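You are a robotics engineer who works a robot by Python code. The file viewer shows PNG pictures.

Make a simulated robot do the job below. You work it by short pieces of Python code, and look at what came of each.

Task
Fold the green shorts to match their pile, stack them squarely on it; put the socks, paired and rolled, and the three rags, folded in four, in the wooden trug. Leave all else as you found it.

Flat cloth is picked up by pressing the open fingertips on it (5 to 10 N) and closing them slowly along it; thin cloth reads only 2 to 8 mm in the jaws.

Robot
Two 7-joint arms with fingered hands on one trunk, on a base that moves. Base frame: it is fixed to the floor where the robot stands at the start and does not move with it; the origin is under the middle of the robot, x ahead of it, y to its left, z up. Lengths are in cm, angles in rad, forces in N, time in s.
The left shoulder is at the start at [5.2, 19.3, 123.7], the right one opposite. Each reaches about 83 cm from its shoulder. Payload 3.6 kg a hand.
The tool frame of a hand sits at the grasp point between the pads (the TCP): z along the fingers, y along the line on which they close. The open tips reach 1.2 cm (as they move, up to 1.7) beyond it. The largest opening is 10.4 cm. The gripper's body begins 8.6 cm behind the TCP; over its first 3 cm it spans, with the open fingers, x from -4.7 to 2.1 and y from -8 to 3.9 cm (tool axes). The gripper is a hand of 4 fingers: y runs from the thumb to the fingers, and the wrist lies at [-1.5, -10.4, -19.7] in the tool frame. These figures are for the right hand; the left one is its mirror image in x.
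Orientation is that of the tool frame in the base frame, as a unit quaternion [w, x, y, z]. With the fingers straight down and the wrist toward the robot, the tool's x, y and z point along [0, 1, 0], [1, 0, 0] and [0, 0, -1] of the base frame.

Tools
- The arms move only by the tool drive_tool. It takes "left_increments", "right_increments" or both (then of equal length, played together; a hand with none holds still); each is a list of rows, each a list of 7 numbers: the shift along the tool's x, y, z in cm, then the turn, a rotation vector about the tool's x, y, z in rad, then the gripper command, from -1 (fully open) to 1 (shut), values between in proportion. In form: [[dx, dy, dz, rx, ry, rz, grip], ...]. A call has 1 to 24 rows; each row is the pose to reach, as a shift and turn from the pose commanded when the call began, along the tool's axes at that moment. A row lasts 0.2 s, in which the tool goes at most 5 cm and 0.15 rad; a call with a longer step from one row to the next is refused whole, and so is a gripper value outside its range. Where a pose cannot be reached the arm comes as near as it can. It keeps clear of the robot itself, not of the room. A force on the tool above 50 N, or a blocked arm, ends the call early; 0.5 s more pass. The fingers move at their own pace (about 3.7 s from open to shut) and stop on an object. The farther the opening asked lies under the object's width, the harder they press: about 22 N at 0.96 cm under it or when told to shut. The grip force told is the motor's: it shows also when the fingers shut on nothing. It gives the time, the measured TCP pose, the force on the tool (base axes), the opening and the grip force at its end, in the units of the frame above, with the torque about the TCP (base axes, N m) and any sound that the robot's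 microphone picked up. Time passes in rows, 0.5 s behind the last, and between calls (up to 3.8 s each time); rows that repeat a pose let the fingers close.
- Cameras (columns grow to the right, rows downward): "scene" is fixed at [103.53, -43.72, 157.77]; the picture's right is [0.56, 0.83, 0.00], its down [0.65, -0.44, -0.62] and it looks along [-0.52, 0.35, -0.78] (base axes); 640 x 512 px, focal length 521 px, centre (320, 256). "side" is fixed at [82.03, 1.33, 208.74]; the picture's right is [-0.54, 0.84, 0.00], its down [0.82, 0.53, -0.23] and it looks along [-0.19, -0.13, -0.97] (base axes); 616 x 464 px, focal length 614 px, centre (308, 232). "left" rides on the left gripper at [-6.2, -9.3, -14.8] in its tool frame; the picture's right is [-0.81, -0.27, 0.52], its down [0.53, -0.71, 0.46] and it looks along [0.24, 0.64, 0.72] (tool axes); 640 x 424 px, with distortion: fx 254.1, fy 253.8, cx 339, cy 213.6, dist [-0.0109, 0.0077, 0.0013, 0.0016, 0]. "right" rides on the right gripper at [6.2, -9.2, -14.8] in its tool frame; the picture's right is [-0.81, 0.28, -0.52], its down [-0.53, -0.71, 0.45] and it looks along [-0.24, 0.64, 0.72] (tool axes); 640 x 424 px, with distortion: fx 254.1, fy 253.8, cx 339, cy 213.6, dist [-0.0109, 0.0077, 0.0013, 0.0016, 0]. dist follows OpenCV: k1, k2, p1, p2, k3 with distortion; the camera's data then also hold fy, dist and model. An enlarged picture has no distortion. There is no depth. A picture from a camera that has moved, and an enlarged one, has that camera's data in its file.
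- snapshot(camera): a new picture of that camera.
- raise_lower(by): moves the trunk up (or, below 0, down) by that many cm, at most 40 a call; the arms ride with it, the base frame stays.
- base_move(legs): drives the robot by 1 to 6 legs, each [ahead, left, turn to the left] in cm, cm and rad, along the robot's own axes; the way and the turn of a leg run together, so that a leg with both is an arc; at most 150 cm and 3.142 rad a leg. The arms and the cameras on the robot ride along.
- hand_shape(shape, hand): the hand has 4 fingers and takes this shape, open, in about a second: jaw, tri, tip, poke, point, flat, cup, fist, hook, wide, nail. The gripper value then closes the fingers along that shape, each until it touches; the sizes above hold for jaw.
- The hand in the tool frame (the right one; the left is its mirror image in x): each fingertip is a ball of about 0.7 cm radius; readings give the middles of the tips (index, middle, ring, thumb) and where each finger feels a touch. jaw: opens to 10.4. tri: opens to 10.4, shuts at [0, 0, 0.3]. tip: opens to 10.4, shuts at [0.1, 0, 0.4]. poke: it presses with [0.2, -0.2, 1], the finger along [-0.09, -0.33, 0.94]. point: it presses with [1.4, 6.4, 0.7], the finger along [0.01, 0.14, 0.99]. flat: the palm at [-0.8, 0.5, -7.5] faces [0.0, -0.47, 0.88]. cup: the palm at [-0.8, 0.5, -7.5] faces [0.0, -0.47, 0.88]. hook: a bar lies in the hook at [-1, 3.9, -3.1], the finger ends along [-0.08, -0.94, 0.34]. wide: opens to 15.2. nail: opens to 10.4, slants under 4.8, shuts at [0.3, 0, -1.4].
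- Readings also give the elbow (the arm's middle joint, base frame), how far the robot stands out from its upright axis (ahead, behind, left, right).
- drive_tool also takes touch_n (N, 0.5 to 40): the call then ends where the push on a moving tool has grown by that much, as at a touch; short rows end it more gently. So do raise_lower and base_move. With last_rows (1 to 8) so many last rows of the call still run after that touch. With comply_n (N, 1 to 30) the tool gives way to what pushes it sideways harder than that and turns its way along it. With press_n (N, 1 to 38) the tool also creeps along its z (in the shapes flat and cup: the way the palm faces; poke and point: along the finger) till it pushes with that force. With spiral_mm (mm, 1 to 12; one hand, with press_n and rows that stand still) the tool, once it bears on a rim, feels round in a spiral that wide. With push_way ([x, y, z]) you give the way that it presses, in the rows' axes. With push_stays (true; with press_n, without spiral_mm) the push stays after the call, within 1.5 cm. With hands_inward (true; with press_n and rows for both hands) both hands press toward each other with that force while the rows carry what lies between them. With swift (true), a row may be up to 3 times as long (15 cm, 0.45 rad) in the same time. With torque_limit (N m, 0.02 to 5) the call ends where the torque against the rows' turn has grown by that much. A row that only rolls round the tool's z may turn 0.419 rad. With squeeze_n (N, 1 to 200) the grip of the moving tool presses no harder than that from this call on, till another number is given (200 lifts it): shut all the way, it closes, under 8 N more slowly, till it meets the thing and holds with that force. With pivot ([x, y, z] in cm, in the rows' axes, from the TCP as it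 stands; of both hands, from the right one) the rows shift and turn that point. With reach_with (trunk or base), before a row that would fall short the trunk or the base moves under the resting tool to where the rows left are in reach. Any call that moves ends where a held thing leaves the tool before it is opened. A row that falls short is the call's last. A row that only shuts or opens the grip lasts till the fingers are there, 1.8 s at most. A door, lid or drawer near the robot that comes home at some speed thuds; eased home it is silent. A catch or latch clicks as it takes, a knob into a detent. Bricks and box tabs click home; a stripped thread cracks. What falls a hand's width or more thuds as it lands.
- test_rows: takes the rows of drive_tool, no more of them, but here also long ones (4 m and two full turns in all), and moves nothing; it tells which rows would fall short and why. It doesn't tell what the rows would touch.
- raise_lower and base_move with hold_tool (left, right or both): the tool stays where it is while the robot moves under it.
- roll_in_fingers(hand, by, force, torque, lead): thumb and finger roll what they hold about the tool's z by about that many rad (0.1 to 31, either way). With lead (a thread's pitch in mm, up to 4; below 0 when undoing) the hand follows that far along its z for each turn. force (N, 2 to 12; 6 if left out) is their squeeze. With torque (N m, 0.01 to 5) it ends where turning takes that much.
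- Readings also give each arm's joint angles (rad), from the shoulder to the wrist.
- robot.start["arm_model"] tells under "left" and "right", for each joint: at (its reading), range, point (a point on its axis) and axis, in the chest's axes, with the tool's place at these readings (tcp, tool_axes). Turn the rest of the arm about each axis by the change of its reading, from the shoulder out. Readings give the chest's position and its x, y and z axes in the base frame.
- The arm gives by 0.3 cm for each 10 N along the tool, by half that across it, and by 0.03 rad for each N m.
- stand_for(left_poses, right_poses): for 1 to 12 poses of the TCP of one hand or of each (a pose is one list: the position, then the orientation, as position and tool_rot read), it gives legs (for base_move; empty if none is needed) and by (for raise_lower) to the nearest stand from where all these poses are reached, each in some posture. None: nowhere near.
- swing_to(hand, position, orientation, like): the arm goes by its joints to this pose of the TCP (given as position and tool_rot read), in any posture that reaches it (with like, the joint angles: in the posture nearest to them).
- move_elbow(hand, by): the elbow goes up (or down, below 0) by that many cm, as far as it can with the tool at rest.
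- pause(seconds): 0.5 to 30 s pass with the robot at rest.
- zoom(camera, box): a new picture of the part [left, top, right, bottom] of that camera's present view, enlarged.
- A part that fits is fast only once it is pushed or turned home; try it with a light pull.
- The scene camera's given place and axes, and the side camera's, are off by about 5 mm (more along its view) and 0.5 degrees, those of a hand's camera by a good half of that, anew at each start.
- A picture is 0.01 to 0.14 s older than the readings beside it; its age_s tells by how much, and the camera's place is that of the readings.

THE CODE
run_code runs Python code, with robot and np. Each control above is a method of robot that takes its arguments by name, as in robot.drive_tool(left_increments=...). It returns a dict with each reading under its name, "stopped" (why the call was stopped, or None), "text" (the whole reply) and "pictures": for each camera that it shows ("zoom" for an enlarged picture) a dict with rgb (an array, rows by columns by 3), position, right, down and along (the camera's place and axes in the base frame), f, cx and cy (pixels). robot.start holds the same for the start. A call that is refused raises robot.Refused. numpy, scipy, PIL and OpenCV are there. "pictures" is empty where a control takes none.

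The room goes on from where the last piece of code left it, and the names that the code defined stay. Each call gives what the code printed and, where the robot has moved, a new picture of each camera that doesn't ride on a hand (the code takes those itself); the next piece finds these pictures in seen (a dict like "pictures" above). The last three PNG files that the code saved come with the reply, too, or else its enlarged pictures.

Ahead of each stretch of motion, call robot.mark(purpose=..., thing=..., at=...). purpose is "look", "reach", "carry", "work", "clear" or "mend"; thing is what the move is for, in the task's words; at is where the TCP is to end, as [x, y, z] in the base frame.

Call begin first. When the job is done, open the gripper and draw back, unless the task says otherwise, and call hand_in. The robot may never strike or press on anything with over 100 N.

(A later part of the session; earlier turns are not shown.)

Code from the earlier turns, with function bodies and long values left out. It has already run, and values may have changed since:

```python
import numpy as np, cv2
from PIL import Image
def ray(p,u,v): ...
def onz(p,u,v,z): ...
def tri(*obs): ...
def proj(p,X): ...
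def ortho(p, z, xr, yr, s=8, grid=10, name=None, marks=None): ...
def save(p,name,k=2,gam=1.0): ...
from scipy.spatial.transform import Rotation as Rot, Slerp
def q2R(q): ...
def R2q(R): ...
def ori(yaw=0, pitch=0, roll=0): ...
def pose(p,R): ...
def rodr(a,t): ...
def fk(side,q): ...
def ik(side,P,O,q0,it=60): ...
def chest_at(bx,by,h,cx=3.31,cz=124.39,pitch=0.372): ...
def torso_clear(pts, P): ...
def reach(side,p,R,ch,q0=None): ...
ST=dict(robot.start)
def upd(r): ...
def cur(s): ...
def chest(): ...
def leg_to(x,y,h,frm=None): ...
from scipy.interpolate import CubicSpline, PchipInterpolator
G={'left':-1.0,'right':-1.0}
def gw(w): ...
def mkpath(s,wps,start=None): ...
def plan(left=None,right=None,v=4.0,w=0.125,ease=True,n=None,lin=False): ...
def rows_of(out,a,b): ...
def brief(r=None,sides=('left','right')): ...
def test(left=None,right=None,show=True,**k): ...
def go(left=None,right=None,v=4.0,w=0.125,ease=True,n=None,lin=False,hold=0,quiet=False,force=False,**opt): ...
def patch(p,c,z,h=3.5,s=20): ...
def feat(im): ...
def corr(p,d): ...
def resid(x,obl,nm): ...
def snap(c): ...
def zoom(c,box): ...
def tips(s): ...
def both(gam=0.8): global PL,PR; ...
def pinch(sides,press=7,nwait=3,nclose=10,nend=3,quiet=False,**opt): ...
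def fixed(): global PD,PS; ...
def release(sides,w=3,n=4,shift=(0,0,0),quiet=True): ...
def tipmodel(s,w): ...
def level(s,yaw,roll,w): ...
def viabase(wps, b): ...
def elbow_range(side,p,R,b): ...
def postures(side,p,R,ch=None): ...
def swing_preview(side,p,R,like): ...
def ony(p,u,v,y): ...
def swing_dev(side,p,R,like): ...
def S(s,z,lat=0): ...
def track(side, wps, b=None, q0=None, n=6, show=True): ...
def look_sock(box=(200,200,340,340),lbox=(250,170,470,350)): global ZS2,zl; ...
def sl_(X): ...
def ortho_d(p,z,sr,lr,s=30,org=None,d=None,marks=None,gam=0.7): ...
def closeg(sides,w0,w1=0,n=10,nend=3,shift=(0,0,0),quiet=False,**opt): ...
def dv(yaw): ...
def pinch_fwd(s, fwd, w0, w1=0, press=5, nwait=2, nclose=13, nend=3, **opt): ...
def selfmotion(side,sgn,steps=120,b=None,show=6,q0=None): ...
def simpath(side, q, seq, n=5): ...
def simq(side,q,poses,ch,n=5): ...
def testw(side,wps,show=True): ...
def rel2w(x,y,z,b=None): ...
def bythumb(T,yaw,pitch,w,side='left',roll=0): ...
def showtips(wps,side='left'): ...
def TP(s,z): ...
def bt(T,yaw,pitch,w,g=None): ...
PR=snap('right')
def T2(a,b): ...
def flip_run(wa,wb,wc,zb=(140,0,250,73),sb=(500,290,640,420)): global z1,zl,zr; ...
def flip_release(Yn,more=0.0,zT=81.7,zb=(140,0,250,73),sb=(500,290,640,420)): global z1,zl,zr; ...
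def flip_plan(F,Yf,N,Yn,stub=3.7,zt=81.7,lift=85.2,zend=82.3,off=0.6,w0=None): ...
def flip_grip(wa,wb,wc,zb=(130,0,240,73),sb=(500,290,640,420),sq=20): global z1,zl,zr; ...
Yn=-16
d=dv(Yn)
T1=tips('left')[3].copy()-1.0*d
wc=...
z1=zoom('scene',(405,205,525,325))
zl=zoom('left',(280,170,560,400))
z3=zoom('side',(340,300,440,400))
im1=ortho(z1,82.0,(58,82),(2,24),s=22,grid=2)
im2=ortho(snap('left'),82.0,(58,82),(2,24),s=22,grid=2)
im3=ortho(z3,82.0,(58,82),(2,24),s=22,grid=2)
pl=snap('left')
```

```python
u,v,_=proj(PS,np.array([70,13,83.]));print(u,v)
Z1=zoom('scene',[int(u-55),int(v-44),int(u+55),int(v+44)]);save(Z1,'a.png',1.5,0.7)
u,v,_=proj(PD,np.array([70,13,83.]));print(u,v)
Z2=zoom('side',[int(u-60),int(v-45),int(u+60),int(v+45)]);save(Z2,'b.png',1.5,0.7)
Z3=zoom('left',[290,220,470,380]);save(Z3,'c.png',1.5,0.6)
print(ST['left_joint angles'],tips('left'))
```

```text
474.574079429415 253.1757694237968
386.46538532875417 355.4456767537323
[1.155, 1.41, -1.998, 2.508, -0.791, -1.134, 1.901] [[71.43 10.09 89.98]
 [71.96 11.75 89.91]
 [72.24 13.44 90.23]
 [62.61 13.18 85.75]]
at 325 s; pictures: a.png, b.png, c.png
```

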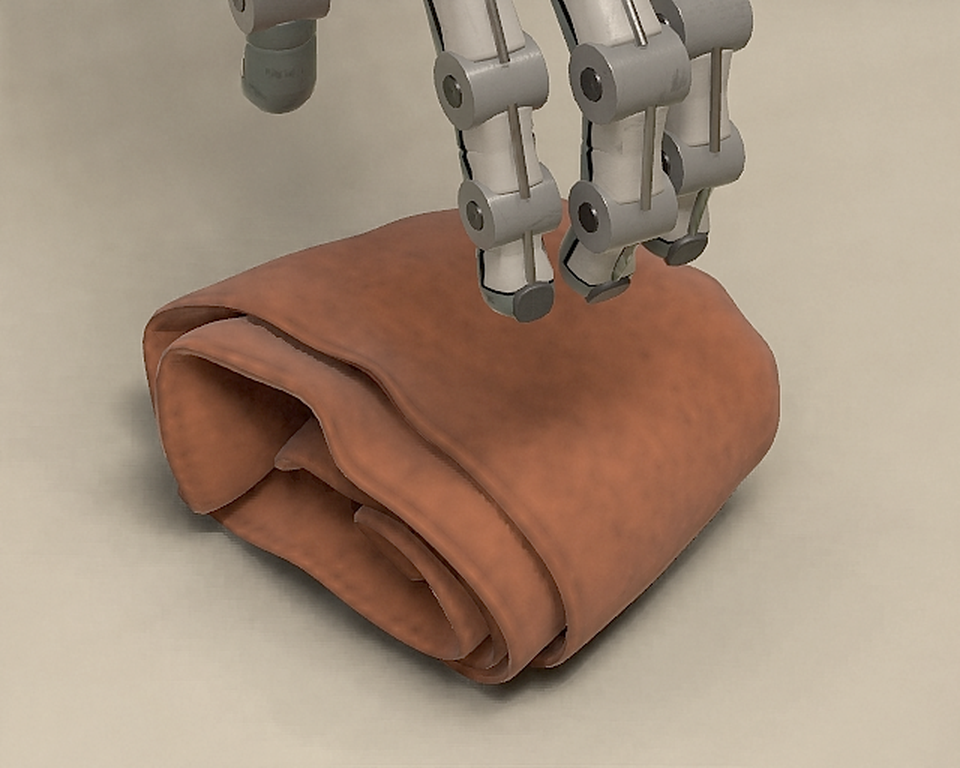

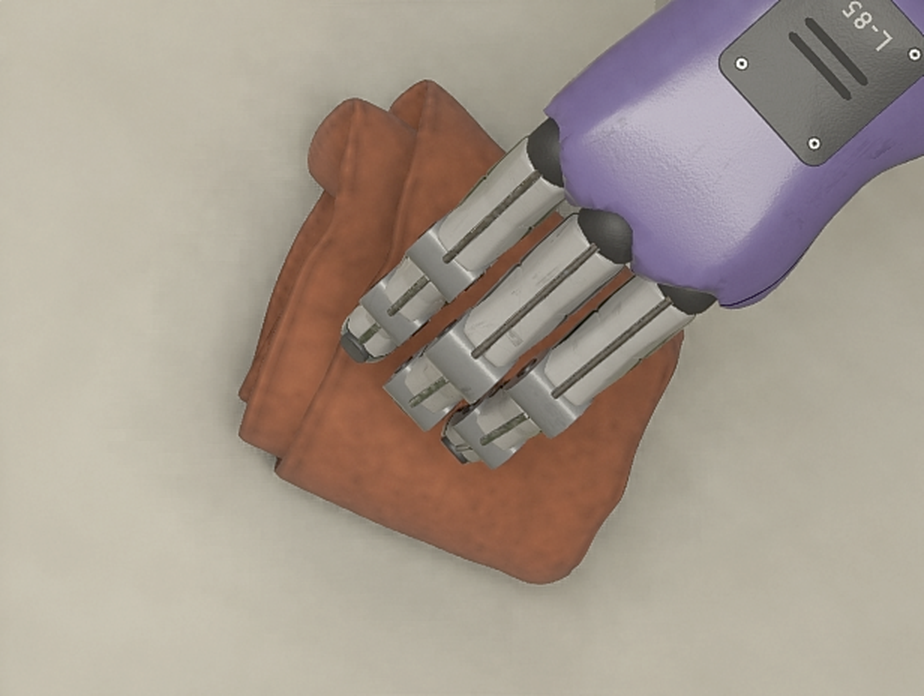

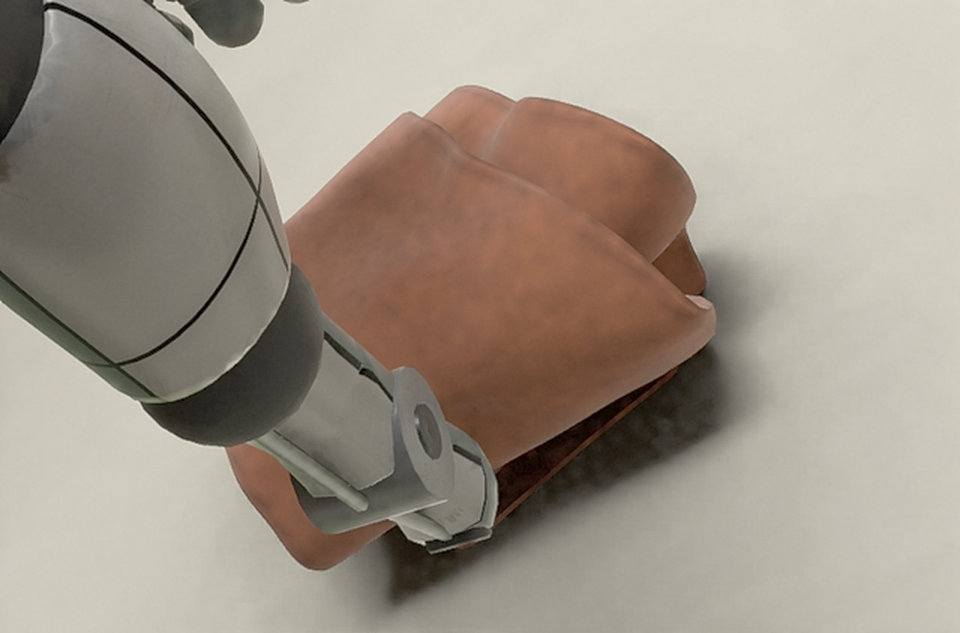

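```python
for yaw in (0,-6):
    R,h=level('left',yaw,0,10.4); print(yaw,h,R.apply([0,0,1]).round(2))
    wa=[bt((64.0,12.6,83.3),(yaw-16)/2,18,10.4),bt((64.3,12.6,81.3),yaw,8,10.4),bt((64.35,12.6,80.95),yaw,0.5,10.4)]
    showtips(wa); track('left',wa); testw('left',wa)
    wl=[(wa[-1][0]+[1.5,0.5,3],wa[-1][1],0),(wa[-1][0]+[8,2,10],ori(yaw,2),0),(np.array([90,17,101.]),ori(-8,4),0)]
    track('left',wa+wl); testw('left',wa+wl)
print(ST['robot x, y, heading'], [k for k in ST])
```

```text
0 0.9941916104600446 [ 0.02  0.   -1.  ]
tcp [69.5 11.8 85.3] mid [75.4 12.1 86.8] thumb [64.  12.6 83.3]
tcp [70.2 12.6 82.3] mid [76.1 13.7 82.7] thumb [64.3 12.6 81.3]
tcp [70.3 12.6 81.2] mid [76.3 13.7 80.8] thumb [64.4 12.6 81. ]
[70. 12. 85.] err 0.6 [ 1.22  1.27 -1.96  2.43 -0.51 -1.25  1.88] elb [ 53.  41. 115.] marg 0.08
[70. 13. 82.] err 0.0 [ 1.26  1.19 -1.9   2.36 -0.19 -1.28  1.87] elb [ 55.  39. 114.] marg 0.16
[70. 13. 81.] err 0.0 [ 1.32  1.18 -1.88  2.31  0.02 -1.19  1.79] elb [ 56.  39. 115.] marg 0.2
every row is in reach
[70. 12. 85.] err 0.6 [ 1.22  1.27 -1.96  2.43 -0.51 -1.25  1.88] elb [ 53.  41. 115.] marg 0.08
[70. 13. 82.] err 0.0 [ 1.26  1.19 -1.9   2.36 -0.19 -1.28  1.87] elb [ 55.  39. 114.] marg 0.16
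[70. 13. 81.] err 0.0 [ 1.32  1.18 -1.88  2.31  0.02 -1.19  1.79] elb [ 56.  39. 115.] marg 0.2
[72. 13. 84.] err 0.0 [ 1.4   1.24 -1.85  2.36  0.13 -1.19  1.71] elb [ 56.  40. 116.] marg 0.16
[78. 15. 91.] err 0.0 [ 1.61  1.3  -1.74  2.32  0.46 -1.13  1.48] elb [ 55.  41. 120.] marg 0.2
[ 90.  17. 101.] err 0.0 [ 1.87  1.25 -1.62  1.96  0.96 -0.97  0.91] elb [ 57.  40. 123.] marg 0.56
every row is in reach
-6 0.9941916104600446 [ 0.02 -0.   -1.  ]
tcp [69.5 11.5 85.3] mid [75.4 11.5 86.8] thumb [64.  12.6 83.3]
tcp [70.1 12.  82.3] mid [76.2 12.5 82.7] thumb [64.3 12.6 81.3]
tcp [70.3 12.  81.2] mid [76.3 12.5 80.8] thumb [64.4 12.6 81. ]
[70. 12. 85.] err 0.5 [ 1.23  1.29 -1.96  2.43 -0.52 -1.18  1.86] elb [ 53.  41. 116.] marg 0.09
[70. 12. 82.] err 0.0 [ 1.28  1.22 -1.92  2.35 -0.22 -1.17  1.81] elb [ 55.  40. 115.] marg 0.16
[70. 12. 81.] err 0.0 [ 1.35  1.2  -1.91  2.31  0.01 -1.11  1.72] elb [ 56.  39. 115.] marg 0.21
every row is in reach
[70. 12. 85.] err 0.5 [ 1.23  1.29 -1.96  2.43 -0.52 -1.18  1.86] elb [ 53.  41. 116.] marg 0.09
[70. 12. 82.] err 0.0 [ 1.28  1.22 -1.92  2.35 -0.22 -1.17  1.81] elb [ 55.  40. 115.] marg 0.16
[70. 12. 81.] err 0.0 [ 1.35  1.2  -1.91  2.31  0.01 -1.11  1.72] elb [ 56.  39. 115.] marg 0.21
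[72. 12. 84.] err 0.0 [ 1.43  1.25 -1.88  2.35  0.13 -1.1   1.64] elb [ 55.  40. 117.] marg 0.16
[78. 14. 91.] err 0.0 [ 1.65  1.32 -1.78  2.31  0.47 -1.04  1.39] elb [ 55.  41. 120.] marg 0.21
[ 90.  17. 101.] err 0.0 [ 1.9   1.25 -1.65  1.96  0.96 -0.96  0.92] elb [ 58.  40. 123.] marg 0.56
every row is in reach
[33.48, -5.44, -0.145] ['stopped', 'text', 'time_s', 'left_position', 'left_tool_rot', 'left_wrist_force', 'left_wrist_torque', 'left_grip_width', 'left_finger_force', 'left_shape', 'left_fingertips', 'left_joint angles', 'left_elbow', 'right_position', 'right_tool_rot', 'right_wrist_force', 'right_wrist_torque', 'right_grip_width', 'right_finger_force', 'right_shape', 'right_fingertips', 'right_joint angles', 'right_elbow', 'trunk travel left (down, up)', 'robot x, y, heading', 'stands out', 'chest position', 'chest axes', 'pictures', 'arm_model', 'right hand out of reach, approached as far as the arm can', "right joints allow a turn about the tool's z of", "left joints allow a turn about the tool's z of", 'left_mean force', 'right_mean force', 'stops so far', 'stopped in leg 1', 'left_touch', 'left hand out of reach, approached as far as the arm can', 'stopped in row 5 (left hand)', 'right_still pressing with']
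at 325 s; pictures: scene, side
```

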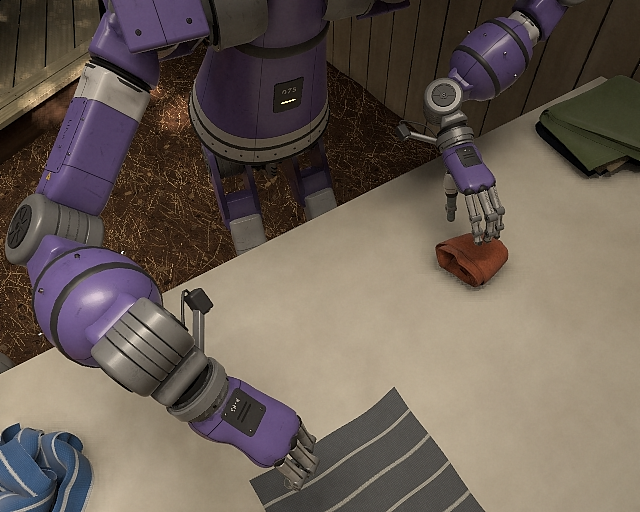

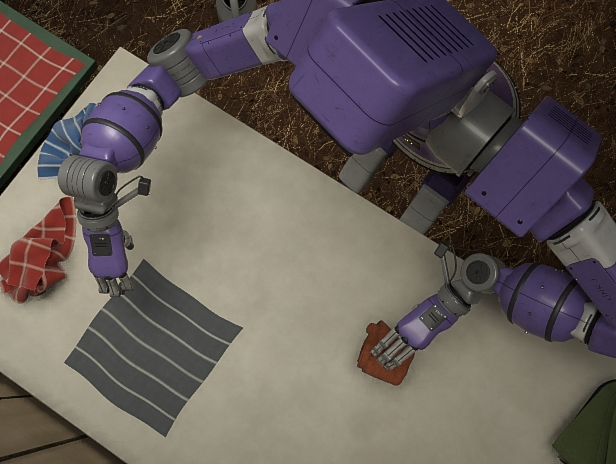

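```python
yaw=0
wa=[bt((64.0,12.5,83.6),-7,17,10.4),bt((64.3,12.4,81.5),yaw,7,10.4),bt((64.35,12.4,80.85),yaw,0.8,10.4)]
robot.mark(purpose='reach',thing='socks',at=wa[-1][0].tolist())
r=go(left=wa,v=2.0,w=0.09); print(tips('left'),ST.get('left_touch') if 'left_touch' in r else None)
u,v,_=proj(PS,np.array([70,13,83.]))
Z1=zoom('scene',[int(u-55),int(v-44),int(u+55),int(v+44)]);save(Z1,'a.png',1.4,0.7)
Z3=zoom('left',[280,170,500,380]);save(Z3,'c.png',1.4,0.6)
```

```text
>> left joints allow a turn about the tool's z of: [1.047, -1.571]
>> stops so far: 1
left [70.3  12.47 81.12] z [ 0.01 -0.   -1.  ] y [ 1.   -0.    0.01] F [0.2, 0.3, 0.3] w 10.3 ff 0.1 elb [56.0, 39.1, 114.7]
t 327.7 base [33.48, -5.44, -0.145] chest [36.36, -5.59, 124.55] pitch 0.369 [-46.5, 7.1]
[[76.15 11.86 80.82]
 [76.16 13.55 80.8 ]
 [76.19 15.2  81.23]
 [64.24 12.36 80.92]] None
at 328 s; pictures: scene, side, a.png, c.png
```

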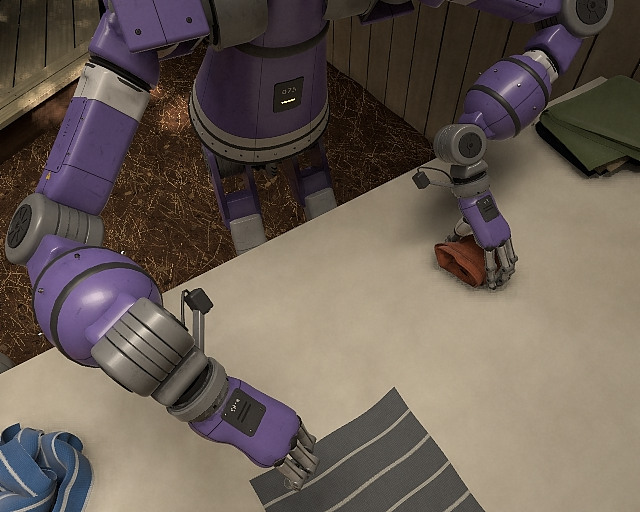

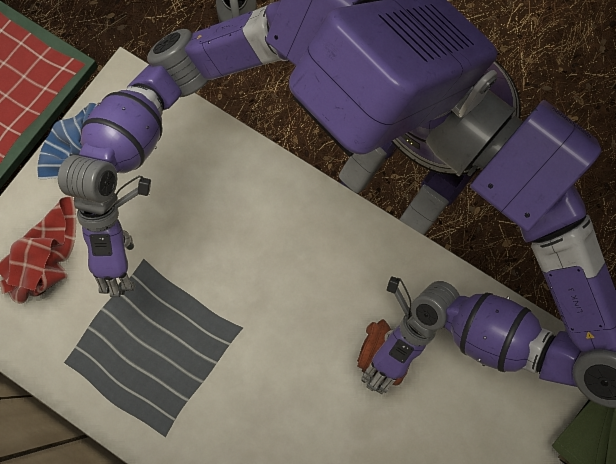

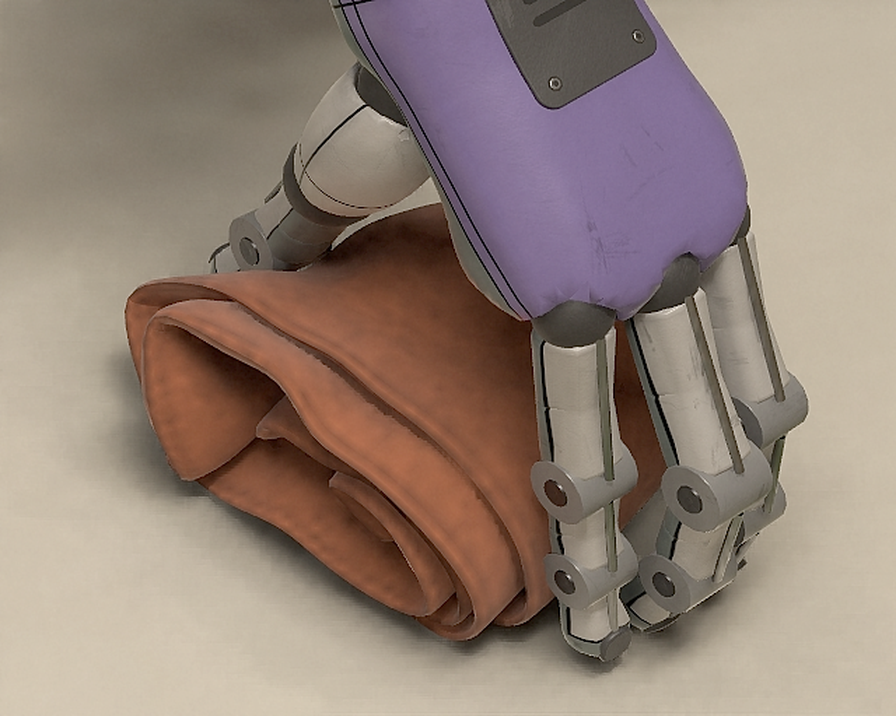

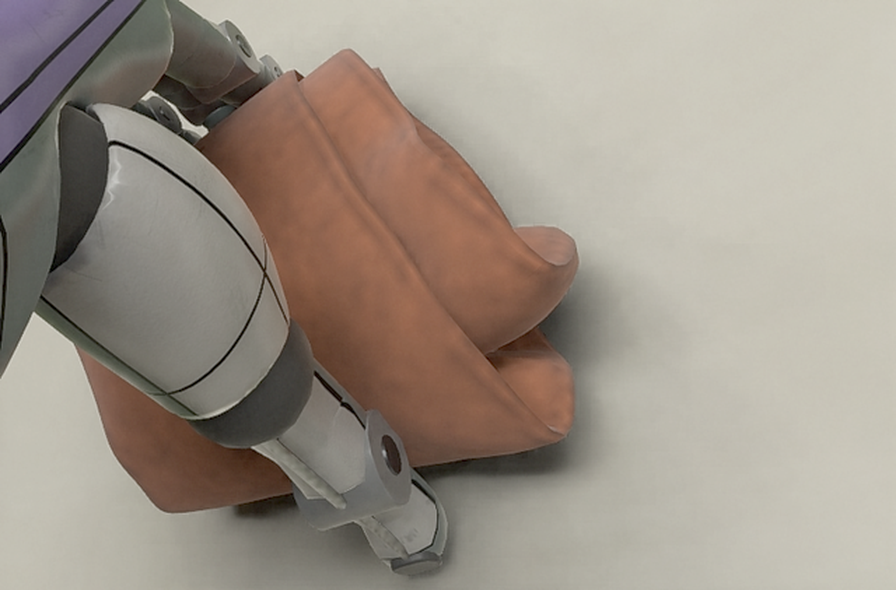

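```python
robot.mark(purpose='work',thing='socks',at=cur('left')[0].tolist())
r=closeg(('left',),10.4,4.2,n=11,nend=2,shift=(0,0,-0.05),squeeze_n=10); print(tips('left'), r.get('left_touch'))
Z1=zoom('scene',[int(u-55),int(v-54),int(u+55),int(v+34)]);save(Z1,'a.png',1.4,0.7)
Z3=zoom('left',[280,170,500,380]);save(Z3,'c.png',1.4,0.6)
Z2=zoom('right',(120,0,250,85));save(Z2,'b.png',1.4,0.5)
```

```text
>> left_mean force: [-0.66, 0.32, 3.54]
>> left_touch: [[-0.96, 2.56, 1.06], -, -, -]
>> right_mean force: [0.26, -0.15, 0.02]
>> left joints allow a turn about the tool's z of: [1.047, -1.571]
>> stops so far: 1
left [70.31 12.5  81.09] z [ 0.01  0.   -1.  ] y [ 1.   -0.    0.01] F [0.5, 0.2, 1.7] w 3.91 ff 6.0 elb [56.1, 39.1, 114.7]
t 331.2 base [33.48, -5.44, -0.145] chest [36.37, -5.59, 124.55] pitch 0.369 [-46.5, 7.1]
[[72.81 11.96 80.85]
 [73.13 13.55 80.87]
 [73.07 15.16 81.14]
 [68.4  12.42 81.02]] [[-0.96, 2.56, 1.06], None, None, None]
at 332 s; pictures: scene, side, a.png, c.png, b.png
```

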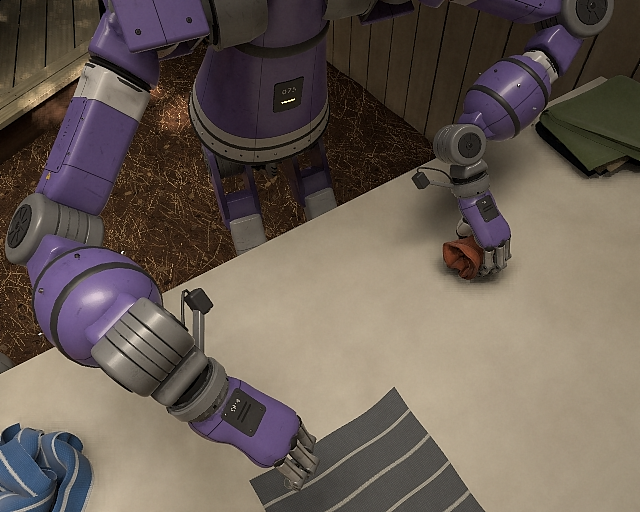

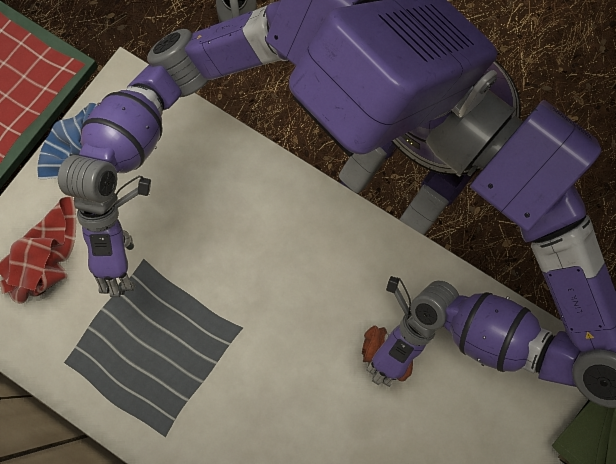

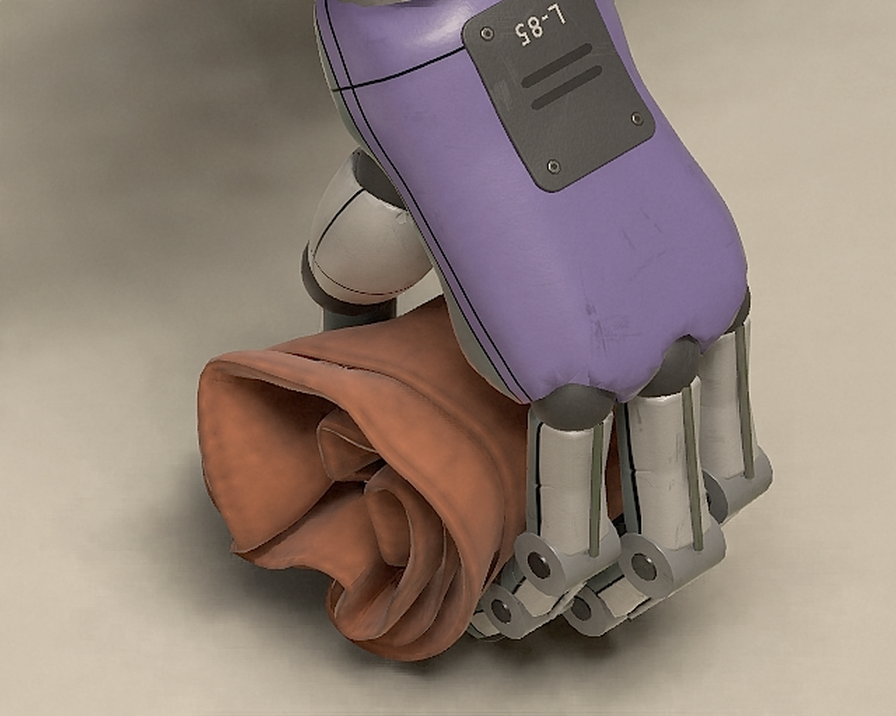

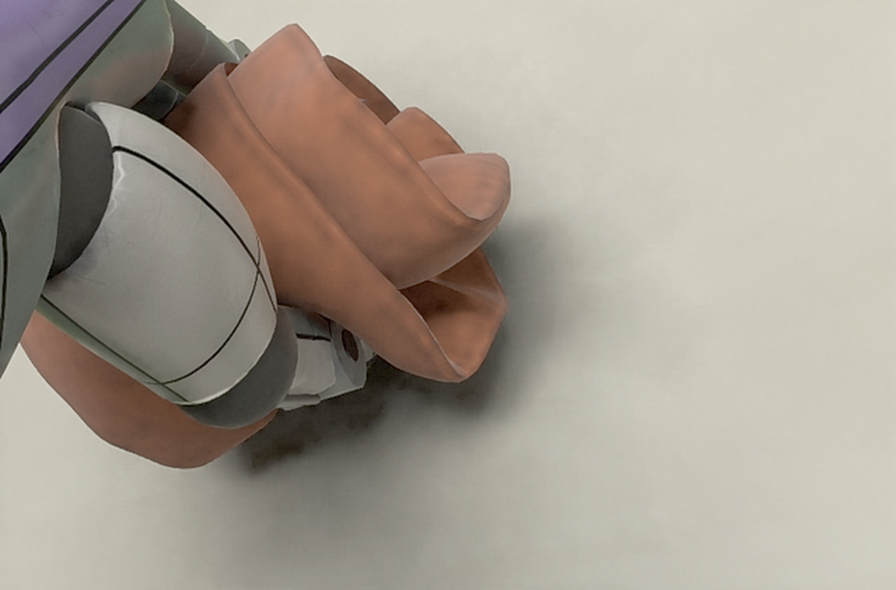

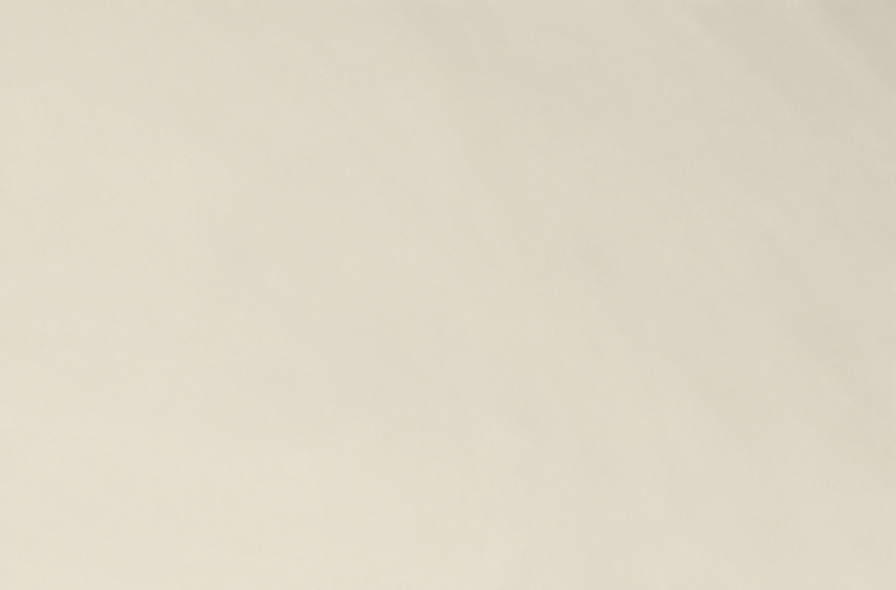

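```python
p,R=cur('left'); g=gw(3.6)
wl=[(p+[0.4,0.1,2],R,g),(p+[4,1,7],ori(-1,2),g)]
robot.mark(purpose='carry',thing='socks',at=wl[-1][0].tolist())
r=go(left=wl,v=1.6); print(tips('left'), r.get('left_touch'))
u,v,_=proj(PS,cur('left')[0])
Z1=zoom('scene',[int(u-55),int(v-44),int(u+55),int(v+44)]);save(Z1,'a.png',1.4,0.7)
Z3=zoom('left',[280,170,500,380]);save(Z3,'c.png',1.4,0.6)
```

```text
>> left joints allow a turn about the tool's z of: [0.698, -1.571]
>> stops so far: 1
left [74.23 13.46 88.03] z [ 0.03 -0.   -1.  ] y [ 1.   -0.02  0.03] F [0.2, 0.5, -0.4] w 3.58 ff 0.0 elb [55.0, 40.7, 118.6]
t 333.9 base [33.48, -5.44, -0.145] chest [36.34, -5.59, 124.61] pitch 0.367 [-46.5, 7.1]
[[76.73 12.87 87.71]
 [76.77 14.59 87.71]
 [76.82 16.18 88.05]
 [71.65 13.55 87.67]] None
at 335 s; pictures: scene, side, a.png, c.png
```

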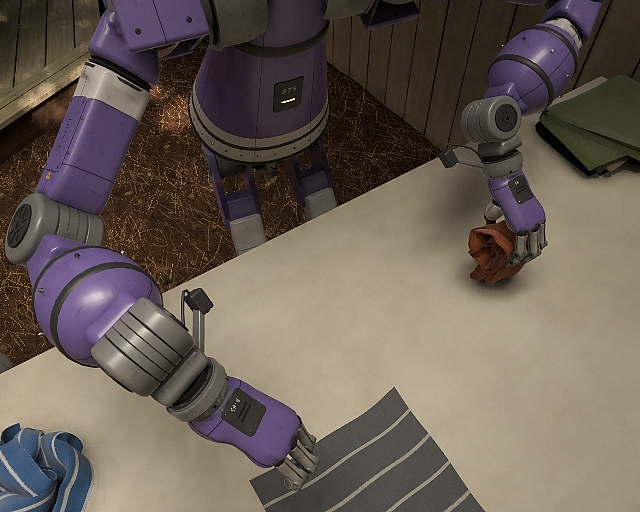

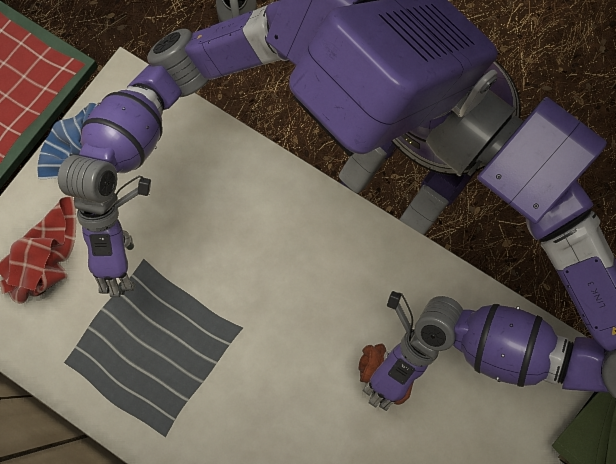

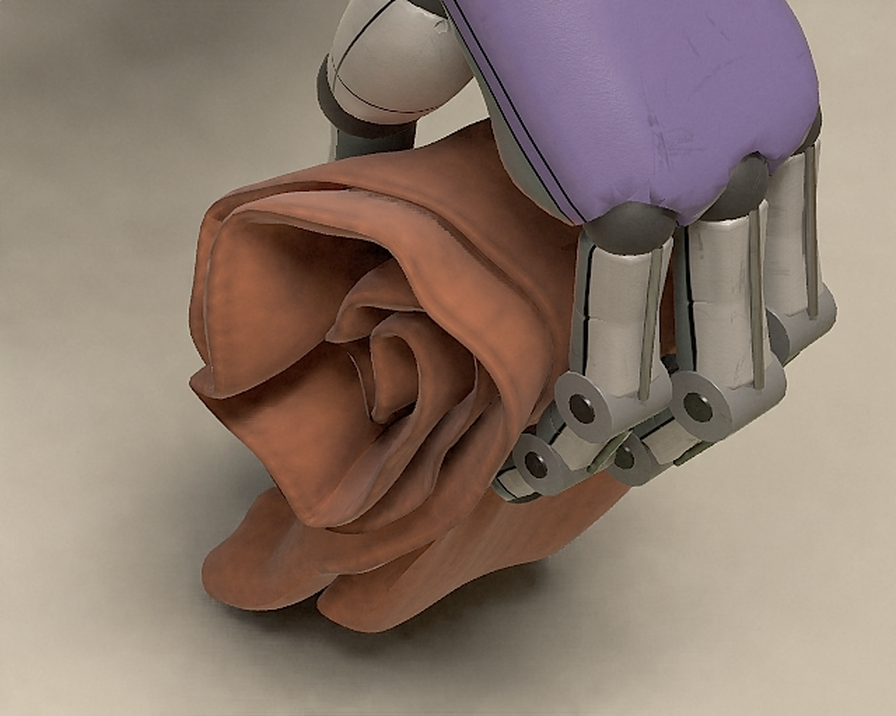

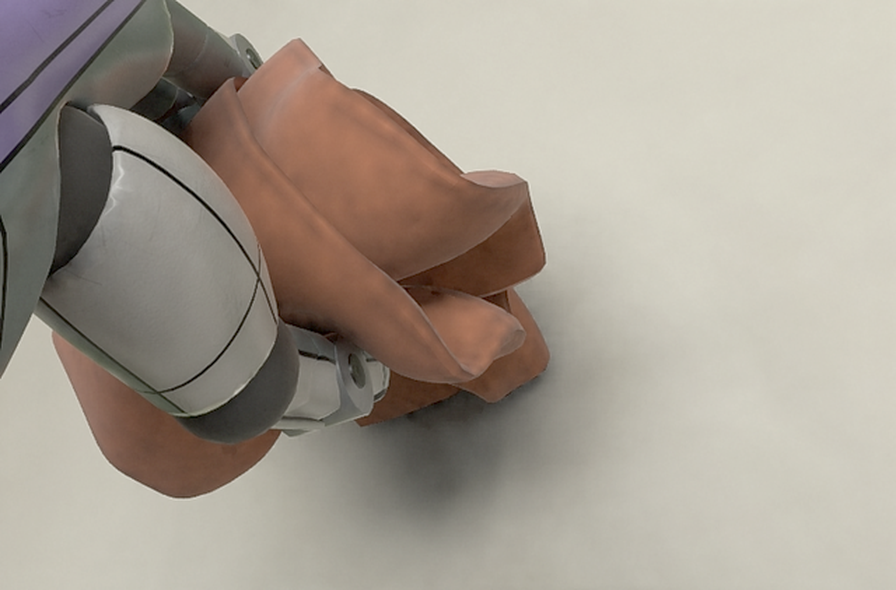

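```python
p,R=cur('left'); g=gw(2.4)
wl=[(p+[0.6,0.1,0.5],R,g),(p+[6,1.5,6],ori(-4,3),g),(np.array([90,17,101.5]),ori(-8,4),g)]
robot.mark(purpose='carry',thing='socks',at=wl[-1][0].tolist())
out=plan(left=wl,v=2.0); print(len(out['left'][0]))
# slow start: own timing
P=[p+[0.15,0,0.12],p+[0.4,0.1,0.35],p+[0.9,0.2,0.8]]
rows=[]
for q,gg in zip(P,(gw(3.0),g,g)): rows.append([*R.inv().apply(q-p),0,0,0,gg])
pl=mkpath('left',wl)
T=np.array([0,1.2,8.6,22]); PP=np.array([p,p+[0.9,0.2,0.8],p+[6,1.5,6],[90,17,101.5]]); sl=Slerp(T,Rot.concatenate([R,R,ori(-4,3),ori(-8,4)]))
for t in [2.4,4.2,6.5,9,11.7,14.4,17,19.3,21,22]:
    q=PchipInterpolator(T,PP)(t); rows.append([*R.inv().apply(q-p),*(R.inv()*sl(t)).as_rotvec(),g])
rows=[[float(x) for x in r_] for r_ in rows]
print(robot.test_rows(left_increments=rows)['text'][:60])
r=upd(robot.drive_tool(left_increments=rows,squeeze_n=8)); G['left']=g; brief(r,('left',)); print(tips('left'), r.get('left_touch'))
u,v,_=proj(PS,cur('left')[0]); print(u,v)
Z1=zoom('scene',[min(520,int(u-60)),int(v-44),min(640,int(u+60)),int(v+52)]);save(Z1,'a.png',1.4,0.7)
PL=snap('left');save(PL,'c.png',1.8,0.7)
```

```text
12
every row is in reach
left fingertips at the last pose, as n
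>> left joints allow a turn about the tool's z of: [3.316, -2.443]
>> stops so far: 1
left [ 90.03  17.06 101.53] z [ 0.07 -0.01 -1.  ] y [ 0.99 -0.14  0.08] F [0.1, 0.4, 0.0] w 1.96 ff 0.3 elb [57.4, 39.9, 123.0]
t 337.8 base [33.48, -5.44, -0.145] chest [36.37, -5.6, 124.56] pitch 0.368 [-46.5, 7.1]
[[ 91.69  16.24 101.31]
 [ 91.93  17.95 101.27]
 [ 91.67  19.69 101.72]
 [ 88.31  17.28 101.11]] None
630.1801206333007 250.39988901223856
at 338 s; pictures: scene, side, a.png, c.png
```

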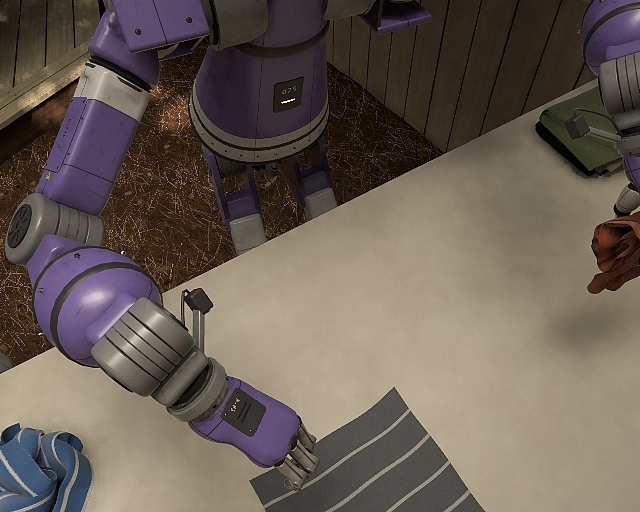

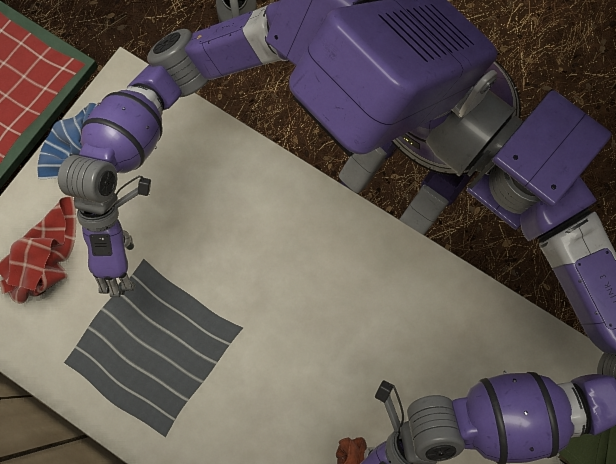

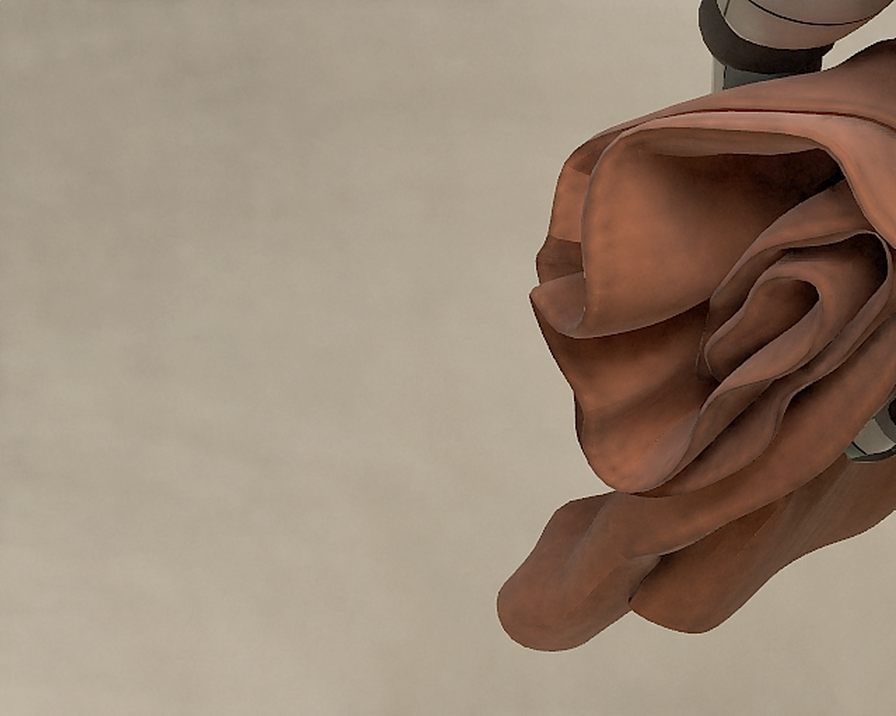

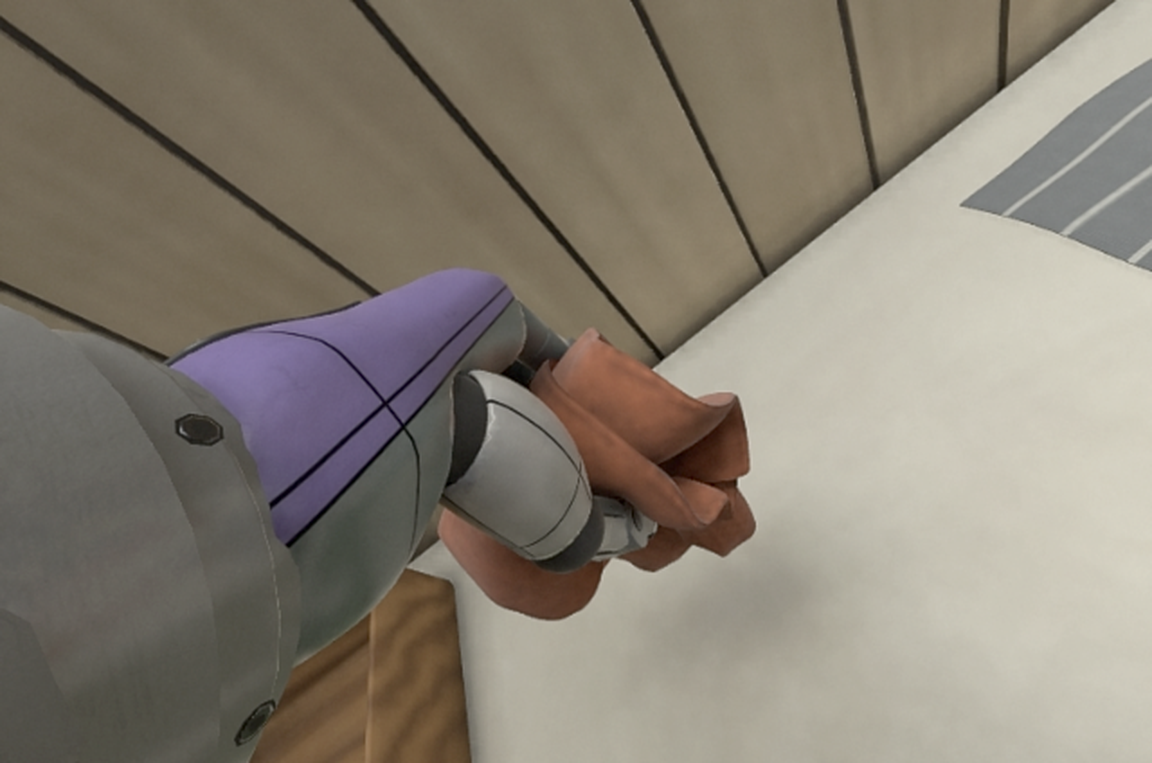

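```python
print(ST['stands out'])
robot.mark(purpose='carry',thing='socks',at=[90,54.5,101.5])
r=upd(robot.base_move(legs=[leg_to(33.5,32,-0.145)])); brief(r)
both(0.7)
```

```text
[61.0, 26.0, 55.0, 48.0]
>> stops so far: 1
left [ 90.    53.62 101.53] z [ 0.08 -0.01 -1.  ] y [ 0.99 -0.14  0.08] F [0.1, 0.3, 0.1] w 1.96 ff 0.6 elb [57.5, 76.7, 123.0]
right [83.02 -0.62 95.32] z [ 0. -0. -1.] y [0.83 0.55 0.  ] F [0.2, -0.1, -0.2] w 5.89 ff 0.1 elb [47.7, -10.9, 106.4]
t 341.9 base [33.24, 31.86, -0.149] chest [36.25, 31.29, 124.56] pitch 0.368 [-46.6, 7.1]
at 342 s; pictures: scene, side, a.png, b.png
```

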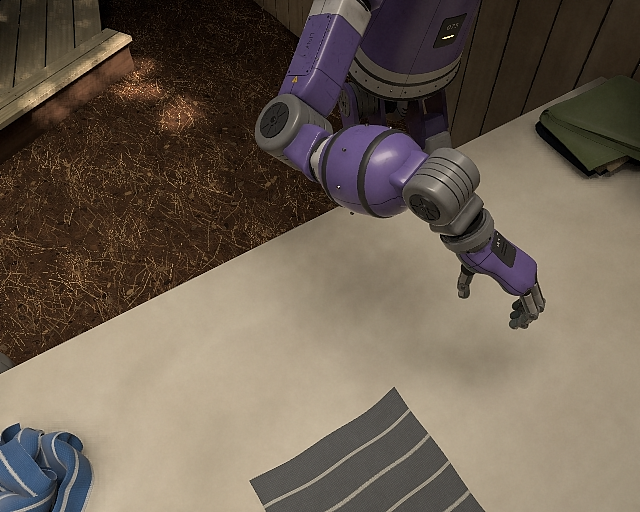

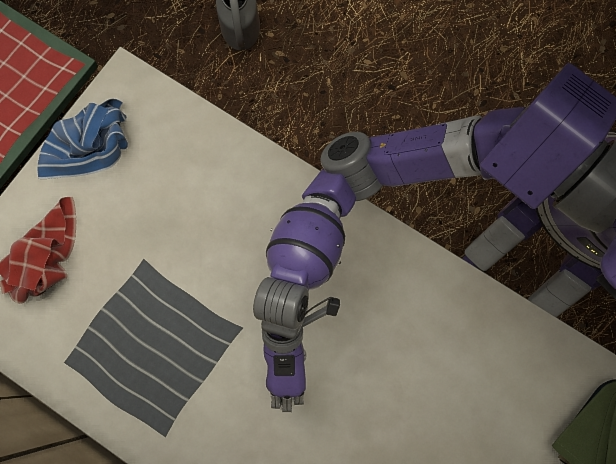

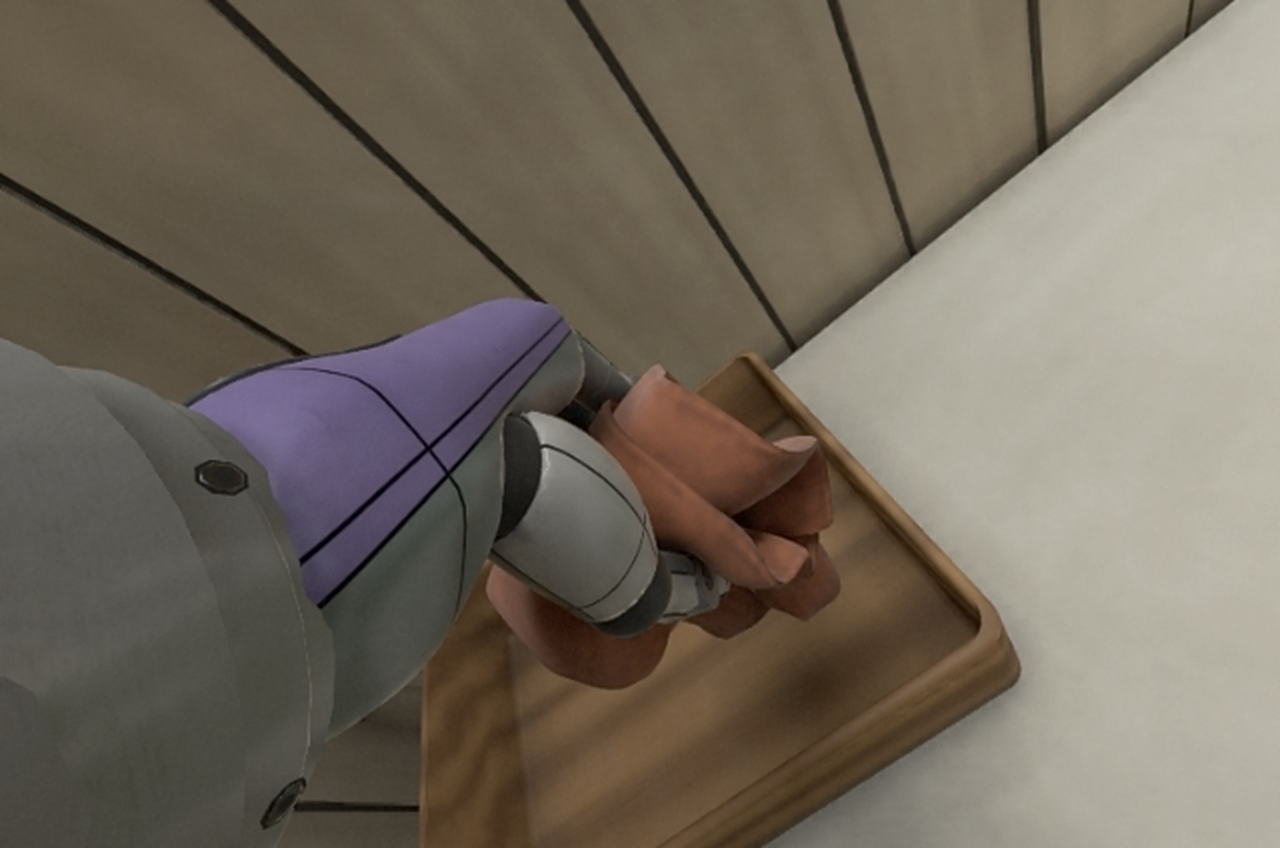

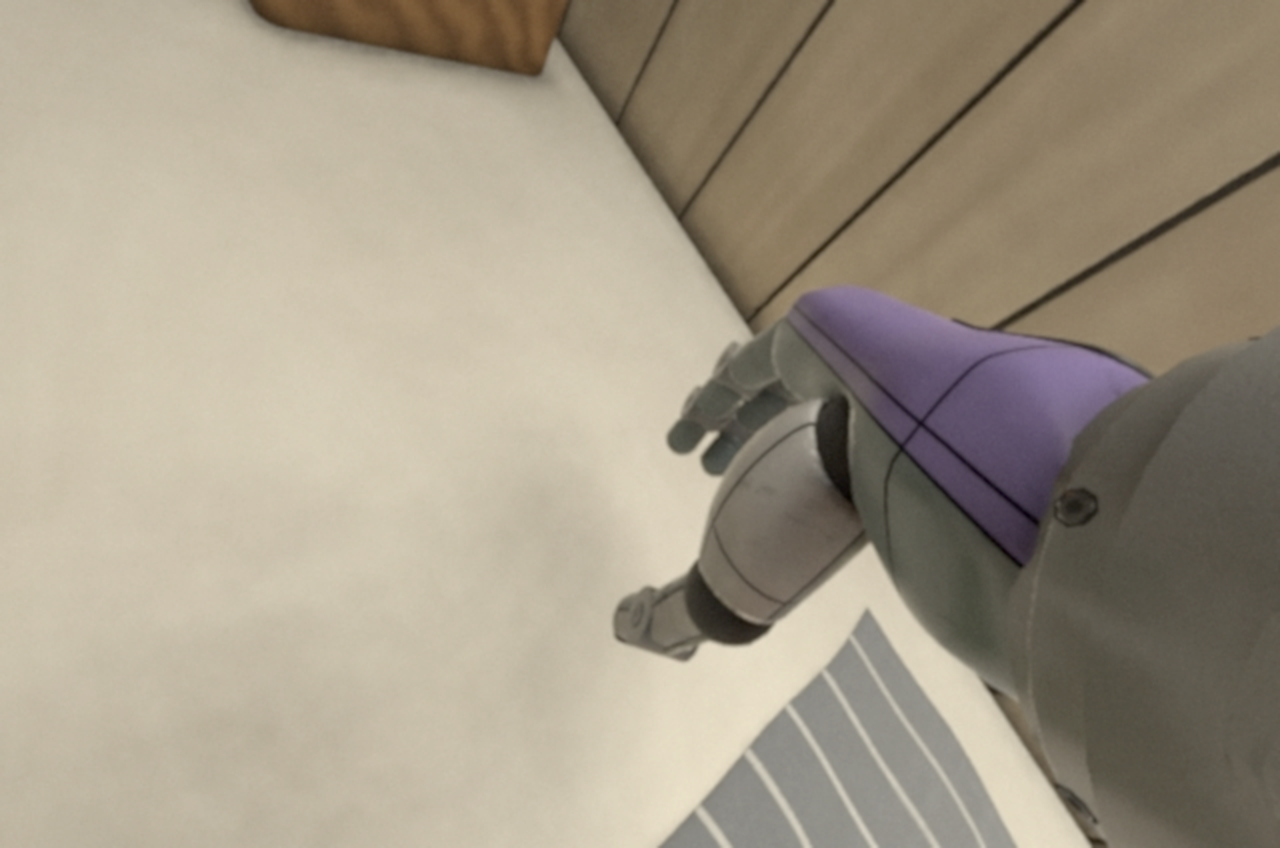

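```python
for nm,(u,v),z in [('near right rim',(992,610),90),('far right rim',(750,356),90),('near rim inner',(680,838),90),('left rim',(425,665),90),('left rim',(420,845),90),('left floor',(508,645),81),('left floor',(530,845),81),('bottom near right',(1020,675),80),('right floor',(900,570),81)]:
    print(nm,onz(PL,u/2,v/2,z).round(1))
print(onz(PR,255/2,15/2,80).round(1),onz(PR,280/2,28/2,80).round(1),onz(PR,540/2,73/2,80).round(1))
a=ortho(PL,90,(78,116),(40,88),s=14,grid=5); b=ortho(PL,81,(78,116),(40,88),s=14,grid=5)
save(np.hstack([a,b]),'a.png',1,0.7)
PL_trug1=PL
```

```text
near right rim [85.6 46.6 90. ]
far right rim [108.   46.9  90. ]
near rim inner [85.  64.2 90. ]
left rim [104.1  81.8  90. ]
left rim [92.3 81.9 90. ]
left floor [108.   81.6  81. ]
left floor [91.9 81.7 81. ]
bottom near right [84.9 47.  80. ]
right floor [92.7 48.4 81. ]
[84.8 47.8 80. ] [86.1 46.9 80. ] [109.8  47.8  80. ]
at 342 s; pictures: a.png
```

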